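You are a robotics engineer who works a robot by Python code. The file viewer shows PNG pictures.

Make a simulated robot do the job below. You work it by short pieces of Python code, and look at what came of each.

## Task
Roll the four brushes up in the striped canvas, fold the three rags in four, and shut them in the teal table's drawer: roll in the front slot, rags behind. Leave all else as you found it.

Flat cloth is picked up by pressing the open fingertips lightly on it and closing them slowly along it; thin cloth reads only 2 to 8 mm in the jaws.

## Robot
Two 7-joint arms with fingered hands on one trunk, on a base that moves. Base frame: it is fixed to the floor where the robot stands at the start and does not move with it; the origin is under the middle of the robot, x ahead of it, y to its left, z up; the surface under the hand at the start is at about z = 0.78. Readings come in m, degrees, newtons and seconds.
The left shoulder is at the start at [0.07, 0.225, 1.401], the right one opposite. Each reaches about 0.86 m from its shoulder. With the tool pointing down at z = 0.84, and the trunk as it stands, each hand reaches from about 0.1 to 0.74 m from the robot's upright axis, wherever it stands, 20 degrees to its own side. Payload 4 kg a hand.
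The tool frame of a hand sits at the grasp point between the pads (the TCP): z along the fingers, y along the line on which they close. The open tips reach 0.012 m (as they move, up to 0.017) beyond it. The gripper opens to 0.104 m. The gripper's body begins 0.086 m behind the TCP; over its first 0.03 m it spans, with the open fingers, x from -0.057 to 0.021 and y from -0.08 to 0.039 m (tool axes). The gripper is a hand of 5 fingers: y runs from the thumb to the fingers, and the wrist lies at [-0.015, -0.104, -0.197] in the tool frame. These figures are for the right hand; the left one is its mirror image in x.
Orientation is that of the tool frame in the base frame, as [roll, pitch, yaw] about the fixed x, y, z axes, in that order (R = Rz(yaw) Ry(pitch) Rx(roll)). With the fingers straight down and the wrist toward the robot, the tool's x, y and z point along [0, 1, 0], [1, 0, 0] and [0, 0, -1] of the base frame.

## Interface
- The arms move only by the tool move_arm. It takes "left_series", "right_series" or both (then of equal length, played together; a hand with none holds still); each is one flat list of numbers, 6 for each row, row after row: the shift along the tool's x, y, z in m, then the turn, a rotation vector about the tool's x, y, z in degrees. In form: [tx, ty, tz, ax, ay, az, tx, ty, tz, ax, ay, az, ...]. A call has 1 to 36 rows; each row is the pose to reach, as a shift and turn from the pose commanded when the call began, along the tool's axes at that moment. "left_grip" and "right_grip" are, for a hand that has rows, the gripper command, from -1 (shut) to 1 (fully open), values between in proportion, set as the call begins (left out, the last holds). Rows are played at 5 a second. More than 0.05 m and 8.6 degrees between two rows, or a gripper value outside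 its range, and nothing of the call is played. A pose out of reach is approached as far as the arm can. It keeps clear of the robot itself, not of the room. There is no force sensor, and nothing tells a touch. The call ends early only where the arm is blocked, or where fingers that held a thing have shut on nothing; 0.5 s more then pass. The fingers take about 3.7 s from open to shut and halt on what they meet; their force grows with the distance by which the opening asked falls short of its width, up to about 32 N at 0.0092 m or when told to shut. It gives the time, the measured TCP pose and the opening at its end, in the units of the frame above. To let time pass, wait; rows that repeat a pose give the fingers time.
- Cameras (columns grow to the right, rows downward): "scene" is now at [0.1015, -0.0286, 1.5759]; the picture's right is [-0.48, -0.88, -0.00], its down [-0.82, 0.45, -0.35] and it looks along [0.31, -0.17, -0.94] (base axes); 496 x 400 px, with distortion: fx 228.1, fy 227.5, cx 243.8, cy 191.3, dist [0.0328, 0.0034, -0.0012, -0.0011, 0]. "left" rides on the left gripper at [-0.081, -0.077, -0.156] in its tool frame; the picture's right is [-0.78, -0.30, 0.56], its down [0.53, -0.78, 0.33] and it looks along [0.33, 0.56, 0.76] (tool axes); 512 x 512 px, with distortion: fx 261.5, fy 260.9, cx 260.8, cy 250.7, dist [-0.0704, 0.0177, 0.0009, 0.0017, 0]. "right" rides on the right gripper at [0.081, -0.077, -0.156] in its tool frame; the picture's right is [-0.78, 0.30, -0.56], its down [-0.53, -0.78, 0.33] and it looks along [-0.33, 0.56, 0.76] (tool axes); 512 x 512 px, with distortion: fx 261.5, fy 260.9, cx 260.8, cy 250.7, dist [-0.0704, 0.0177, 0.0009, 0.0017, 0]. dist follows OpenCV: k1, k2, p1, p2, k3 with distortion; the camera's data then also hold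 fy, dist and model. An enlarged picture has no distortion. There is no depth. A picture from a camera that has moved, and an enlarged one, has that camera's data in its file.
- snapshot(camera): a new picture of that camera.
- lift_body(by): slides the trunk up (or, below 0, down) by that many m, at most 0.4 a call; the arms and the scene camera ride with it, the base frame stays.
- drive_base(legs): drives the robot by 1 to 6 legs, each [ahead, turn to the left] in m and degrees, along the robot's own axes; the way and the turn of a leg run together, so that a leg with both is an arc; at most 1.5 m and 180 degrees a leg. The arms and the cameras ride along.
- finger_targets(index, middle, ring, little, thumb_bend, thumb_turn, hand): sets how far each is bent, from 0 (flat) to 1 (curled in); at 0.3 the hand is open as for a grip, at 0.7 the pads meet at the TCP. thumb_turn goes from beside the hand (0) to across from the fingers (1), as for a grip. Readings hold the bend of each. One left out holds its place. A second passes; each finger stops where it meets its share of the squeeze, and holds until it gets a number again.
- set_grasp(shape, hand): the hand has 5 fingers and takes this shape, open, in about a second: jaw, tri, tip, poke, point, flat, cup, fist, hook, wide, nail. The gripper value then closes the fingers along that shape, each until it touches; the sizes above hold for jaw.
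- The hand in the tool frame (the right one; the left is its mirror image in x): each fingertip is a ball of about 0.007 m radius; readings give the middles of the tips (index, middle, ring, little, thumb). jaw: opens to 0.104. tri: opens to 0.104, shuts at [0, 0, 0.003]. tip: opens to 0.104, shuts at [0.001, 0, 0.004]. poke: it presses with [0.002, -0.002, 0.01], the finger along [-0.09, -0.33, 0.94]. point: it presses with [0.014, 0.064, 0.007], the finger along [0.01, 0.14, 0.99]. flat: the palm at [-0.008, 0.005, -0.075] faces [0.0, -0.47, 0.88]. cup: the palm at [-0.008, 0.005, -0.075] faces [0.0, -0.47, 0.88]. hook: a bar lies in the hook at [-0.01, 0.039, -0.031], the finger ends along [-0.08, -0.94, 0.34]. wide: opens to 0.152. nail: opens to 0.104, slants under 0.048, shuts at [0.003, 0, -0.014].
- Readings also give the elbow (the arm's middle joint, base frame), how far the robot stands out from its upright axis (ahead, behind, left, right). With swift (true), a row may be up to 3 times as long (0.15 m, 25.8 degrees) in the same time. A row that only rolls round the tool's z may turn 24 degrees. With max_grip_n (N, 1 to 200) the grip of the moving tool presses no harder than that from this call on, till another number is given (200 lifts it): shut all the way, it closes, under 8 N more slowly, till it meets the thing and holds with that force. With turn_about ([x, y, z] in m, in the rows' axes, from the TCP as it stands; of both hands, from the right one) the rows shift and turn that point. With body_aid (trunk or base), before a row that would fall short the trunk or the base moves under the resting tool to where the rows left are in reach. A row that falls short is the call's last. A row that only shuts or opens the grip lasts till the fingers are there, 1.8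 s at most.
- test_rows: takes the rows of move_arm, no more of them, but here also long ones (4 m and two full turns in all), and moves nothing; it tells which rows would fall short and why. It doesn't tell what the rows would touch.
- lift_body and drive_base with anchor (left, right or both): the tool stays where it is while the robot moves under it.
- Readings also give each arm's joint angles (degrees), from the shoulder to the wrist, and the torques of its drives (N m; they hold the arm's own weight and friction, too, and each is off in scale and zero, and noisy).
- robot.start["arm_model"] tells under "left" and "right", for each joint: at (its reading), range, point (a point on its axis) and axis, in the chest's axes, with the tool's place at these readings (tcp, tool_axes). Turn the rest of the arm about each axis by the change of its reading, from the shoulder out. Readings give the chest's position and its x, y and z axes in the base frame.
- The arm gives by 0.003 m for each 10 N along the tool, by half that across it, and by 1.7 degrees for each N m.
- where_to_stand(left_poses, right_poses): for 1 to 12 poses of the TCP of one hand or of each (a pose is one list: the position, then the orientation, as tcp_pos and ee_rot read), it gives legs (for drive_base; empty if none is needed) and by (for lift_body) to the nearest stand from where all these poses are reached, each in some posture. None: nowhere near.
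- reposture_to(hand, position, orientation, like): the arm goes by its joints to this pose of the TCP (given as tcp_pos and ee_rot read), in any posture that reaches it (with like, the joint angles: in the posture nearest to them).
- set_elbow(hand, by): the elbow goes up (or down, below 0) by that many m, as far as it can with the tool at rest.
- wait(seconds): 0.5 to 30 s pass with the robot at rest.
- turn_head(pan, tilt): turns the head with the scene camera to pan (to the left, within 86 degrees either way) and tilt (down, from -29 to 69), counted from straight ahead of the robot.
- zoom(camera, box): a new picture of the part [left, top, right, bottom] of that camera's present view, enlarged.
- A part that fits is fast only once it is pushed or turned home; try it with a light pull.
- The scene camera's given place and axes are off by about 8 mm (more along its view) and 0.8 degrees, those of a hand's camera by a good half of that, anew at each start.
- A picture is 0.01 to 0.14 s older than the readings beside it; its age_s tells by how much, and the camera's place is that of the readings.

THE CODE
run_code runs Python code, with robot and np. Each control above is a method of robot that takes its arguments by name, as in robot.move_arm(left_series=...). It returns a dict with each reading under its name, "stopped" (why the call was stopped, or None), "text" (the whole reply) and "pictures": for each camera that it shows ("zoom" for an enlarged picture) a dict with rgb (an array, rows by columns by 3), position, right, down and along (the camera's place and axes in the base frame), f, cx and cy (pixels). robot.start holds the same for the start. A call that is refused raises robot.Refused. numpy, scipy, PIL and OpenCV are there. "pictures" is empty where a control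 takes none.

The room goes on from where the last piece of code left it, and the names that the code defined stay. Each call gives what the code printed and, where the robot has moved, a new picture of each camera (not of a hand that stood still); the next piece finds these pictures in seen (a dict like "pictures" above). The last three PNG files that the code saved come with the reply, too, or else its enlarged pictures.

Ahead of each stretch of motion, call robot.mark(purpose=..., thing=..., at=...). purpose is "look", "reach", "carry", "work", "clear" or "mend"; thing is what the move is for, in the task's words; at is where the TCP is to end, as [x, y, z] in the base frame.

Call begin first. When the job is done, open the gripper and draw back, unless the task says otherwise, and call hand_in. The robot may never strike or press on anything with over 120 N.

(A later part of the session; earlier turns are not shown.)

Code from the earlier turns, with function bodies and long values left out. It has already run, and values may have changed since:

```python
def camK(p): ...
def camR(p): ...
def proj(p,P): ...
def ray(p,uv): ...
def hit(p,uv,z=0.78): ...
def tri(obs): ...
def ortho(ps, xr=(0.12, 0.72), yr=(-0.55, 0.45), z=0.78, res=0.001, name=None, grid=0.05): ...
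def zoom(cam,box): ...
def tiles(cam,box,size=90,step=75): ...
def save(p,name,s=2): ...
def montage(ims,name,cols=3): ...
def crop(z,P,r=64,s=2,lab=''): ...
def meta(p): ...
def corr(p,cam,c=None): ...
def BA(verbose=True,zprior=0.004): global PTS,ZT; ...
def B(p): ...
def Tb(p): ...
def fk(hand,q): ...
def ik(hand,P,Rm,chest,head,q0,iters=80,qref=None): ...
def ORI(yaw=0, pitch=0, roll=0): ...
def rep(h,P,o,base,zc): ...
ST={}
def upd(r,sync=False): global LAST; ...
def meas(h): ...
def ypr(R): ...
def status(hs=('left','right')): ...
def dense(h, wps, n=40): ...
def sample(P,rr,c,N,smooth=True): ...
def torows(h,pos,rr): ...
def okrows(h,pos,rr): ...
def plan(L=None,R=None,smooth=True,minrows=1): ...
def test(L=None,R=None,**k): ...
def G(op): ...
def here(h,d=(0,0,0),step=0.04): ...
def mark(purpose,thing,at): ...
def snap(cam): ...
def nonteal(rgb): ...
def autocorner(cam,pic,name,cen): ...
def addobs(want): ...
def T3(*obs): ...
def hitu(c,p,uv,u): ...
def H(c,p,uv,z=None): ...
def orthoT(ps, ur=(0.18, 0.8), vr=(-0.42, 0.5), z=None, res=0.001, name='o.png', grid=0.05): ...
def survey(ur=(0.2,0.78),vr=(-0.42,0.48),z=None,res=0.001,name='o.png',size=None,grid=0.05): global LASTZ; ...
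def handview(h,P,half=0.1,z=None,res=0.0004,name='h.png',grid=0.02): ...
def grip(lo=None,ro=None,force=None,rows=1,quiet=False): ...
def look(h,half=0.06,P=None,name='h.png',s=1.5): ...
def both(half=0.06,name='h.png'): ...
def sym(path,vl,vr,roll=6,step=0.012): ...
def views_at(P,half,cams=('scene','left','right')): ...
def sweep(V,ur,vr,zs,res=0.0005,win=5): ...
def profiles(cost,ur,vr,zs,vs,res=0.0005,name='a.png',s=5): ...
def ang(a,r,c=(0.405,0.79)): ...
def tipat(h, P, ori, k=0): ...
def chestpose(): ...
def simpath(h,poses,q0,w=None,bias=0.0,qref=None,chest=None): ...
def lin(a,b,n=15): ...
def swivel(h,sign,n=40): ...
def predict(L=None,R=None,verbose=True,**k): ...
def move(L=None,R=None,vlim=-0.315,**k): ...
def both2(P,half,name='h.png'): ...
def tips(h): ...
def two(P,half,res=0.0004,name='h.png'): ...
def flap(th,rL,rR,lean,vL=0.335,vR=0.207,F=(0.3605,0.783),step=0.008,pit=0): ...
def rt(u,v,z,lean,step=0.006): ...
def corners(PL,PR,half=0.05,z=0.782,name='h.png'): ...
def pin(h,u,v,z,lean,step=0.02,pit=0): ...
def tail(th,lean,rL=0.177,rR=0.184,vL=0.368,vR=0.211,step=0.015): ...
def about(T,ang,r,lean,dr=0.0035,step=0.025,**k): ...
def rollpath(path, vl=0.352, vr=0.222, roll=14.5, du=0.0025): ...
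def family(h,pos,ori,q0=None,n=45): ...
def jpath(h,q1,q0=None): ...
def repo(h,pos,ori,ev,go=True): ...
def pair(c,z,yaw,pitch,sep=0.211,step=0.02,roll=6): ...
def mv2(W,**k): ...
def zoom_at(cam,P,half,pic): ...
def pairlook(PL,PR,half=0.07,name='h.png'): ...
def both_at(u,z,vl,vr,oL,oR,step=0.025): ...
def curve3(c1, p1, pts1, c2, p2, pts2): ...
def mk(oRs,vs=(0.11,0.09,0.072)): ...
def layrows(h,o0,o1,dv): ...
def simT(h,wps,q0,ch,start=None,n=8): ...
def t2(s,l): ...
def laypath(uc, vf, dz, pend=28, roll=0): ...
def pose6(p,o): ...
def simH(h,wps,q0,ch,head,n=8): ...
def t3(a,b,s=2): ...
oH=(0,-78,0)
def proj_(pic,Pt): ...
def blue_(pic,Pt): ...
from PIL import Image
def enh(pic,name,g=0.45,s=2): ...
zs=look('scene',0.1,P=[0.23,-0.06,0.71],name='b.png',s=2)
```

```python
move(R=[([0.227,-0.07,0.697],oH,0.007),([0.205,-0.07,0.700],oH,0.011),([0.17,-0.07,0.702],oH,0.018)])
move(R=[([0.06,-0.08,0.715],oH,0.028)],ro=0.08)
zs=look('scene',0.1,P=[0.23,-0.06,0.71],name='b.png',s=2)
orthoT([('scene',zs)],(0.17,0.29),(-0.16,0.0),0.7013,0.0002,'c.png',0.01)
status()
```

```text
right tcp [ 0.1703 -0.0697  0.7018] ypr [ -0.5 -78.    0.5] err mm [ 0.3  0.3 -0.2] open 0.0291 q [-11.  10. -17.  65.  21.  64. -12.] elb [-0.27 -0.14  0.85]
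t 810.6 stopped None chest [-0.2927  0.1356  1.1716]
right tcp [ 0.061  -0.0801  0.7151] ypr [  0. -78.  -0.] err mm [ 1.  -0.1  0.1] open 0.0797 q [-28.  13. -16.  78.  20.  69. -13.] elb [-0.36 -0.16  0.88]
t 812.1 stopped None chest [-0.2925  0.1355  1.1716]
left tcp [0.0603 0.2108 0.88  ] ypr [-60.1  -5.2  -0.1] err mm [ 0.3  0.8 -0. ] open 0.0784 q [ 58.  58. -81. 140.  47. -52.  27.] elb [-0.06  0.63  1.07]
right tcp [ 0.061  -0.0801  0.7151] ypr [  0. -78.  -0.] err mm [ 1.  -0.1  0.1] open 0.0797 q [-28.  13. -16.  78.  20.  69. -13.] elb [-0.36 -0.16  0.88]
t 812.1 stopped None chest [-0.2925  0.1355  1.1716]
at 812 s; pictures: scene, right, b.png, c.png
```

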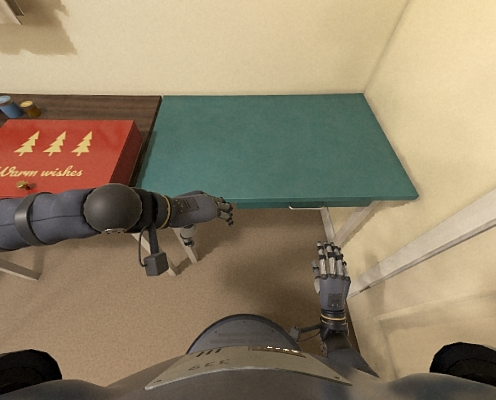

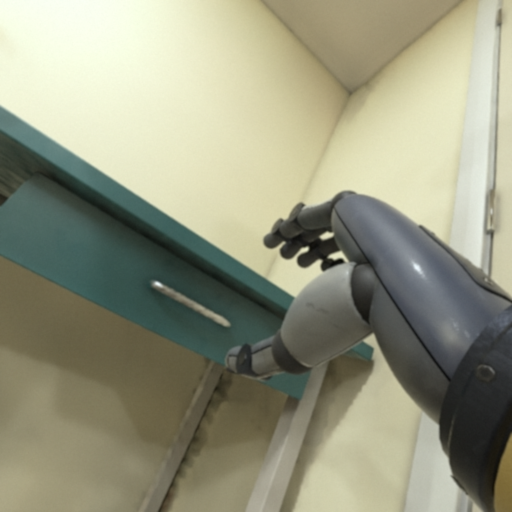

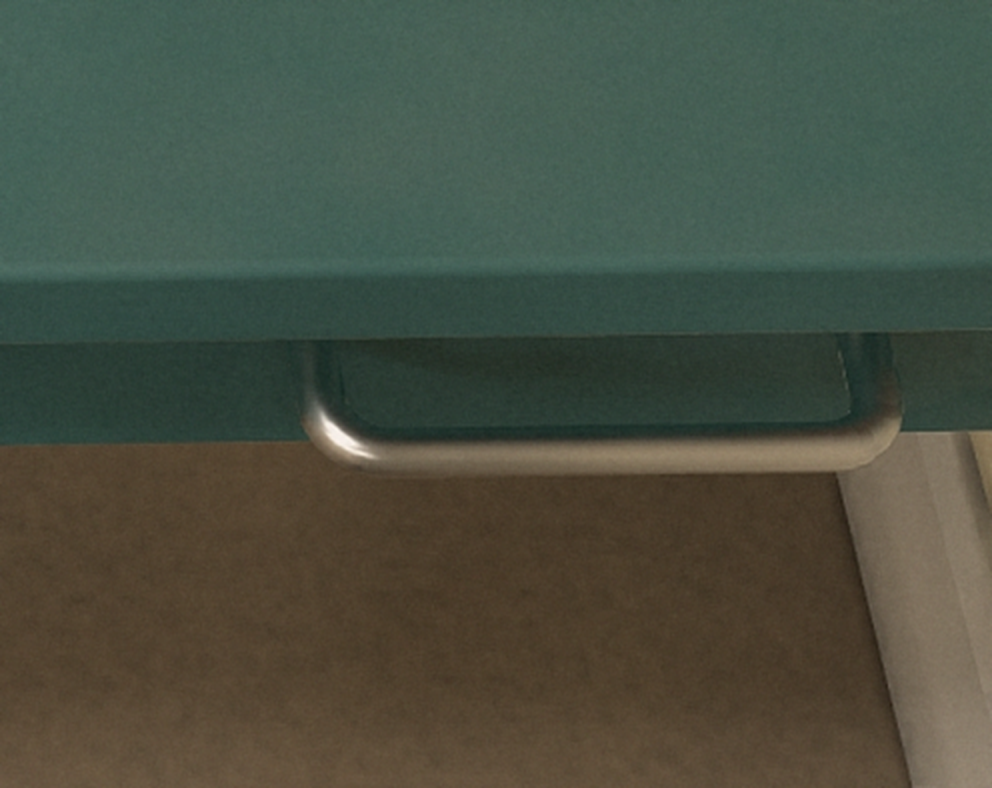

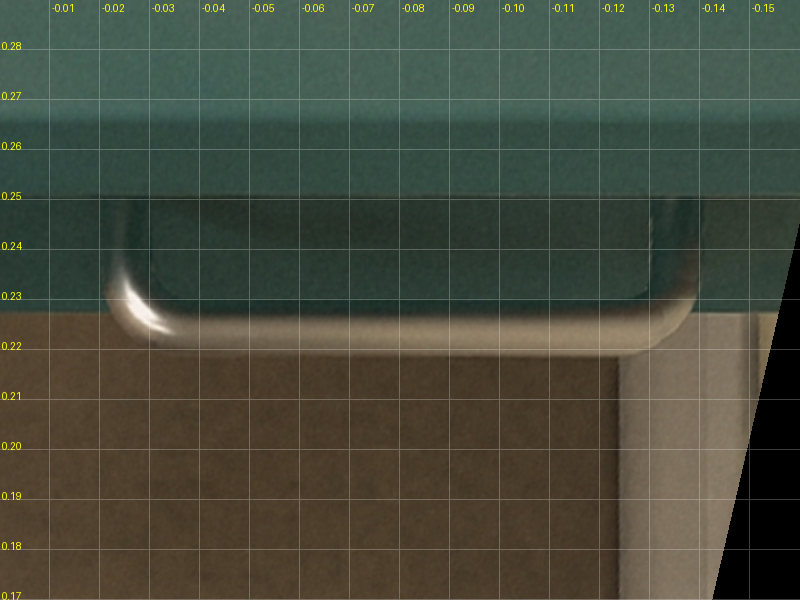

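```python
ps=snap('scene'); pl=snap('left')
s0=robot.start['pictures']['scene']
Image.fromarray(np.hstack([s0['rgb'],ps['rgb']])).resize((1488,600),Image.BICUBIC).save('a.png')
Image.fromarray(pl['rgb']).resize((768,768),Image.BICUBIC).save('b.png')
try:
    orthoT([('scene',ps)],(0.1,0.85),(0.35,1.1),0.87,0.0012,'c.png',0.1)
except Exception as e: print(e)
```

```text
at 812 s; pictures: a.png, b.png, c.png
```

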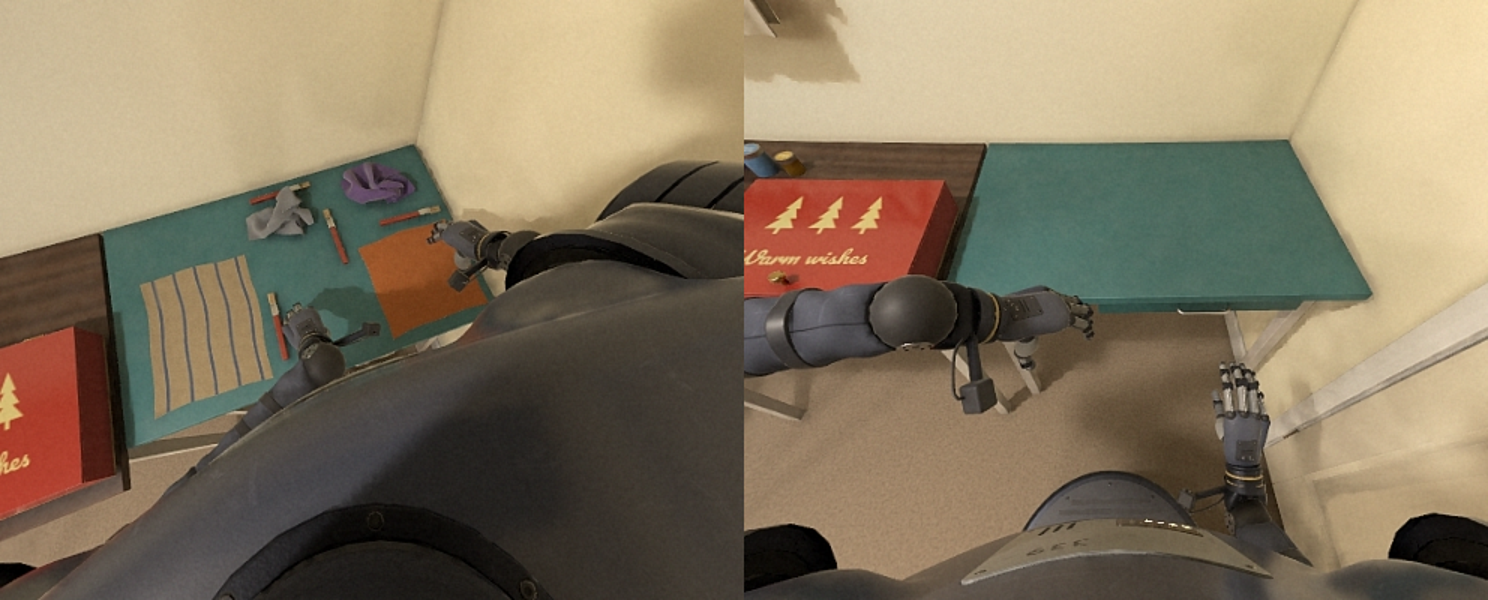

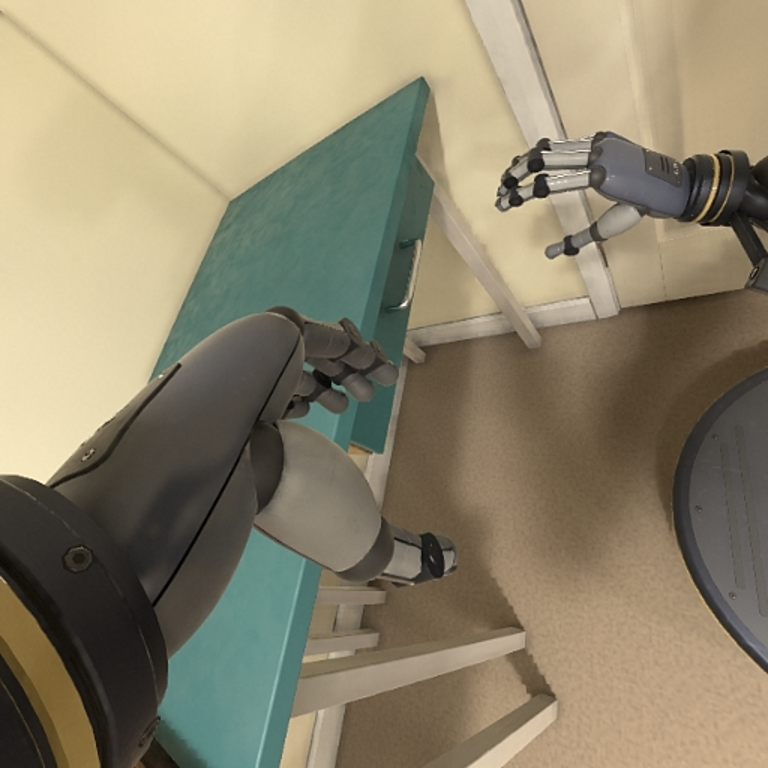

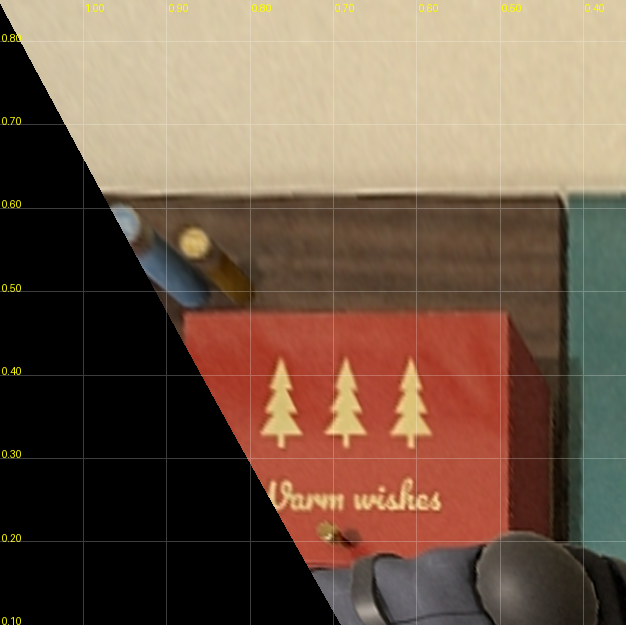

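Request:
hand_in()

```text
Handed in.
```

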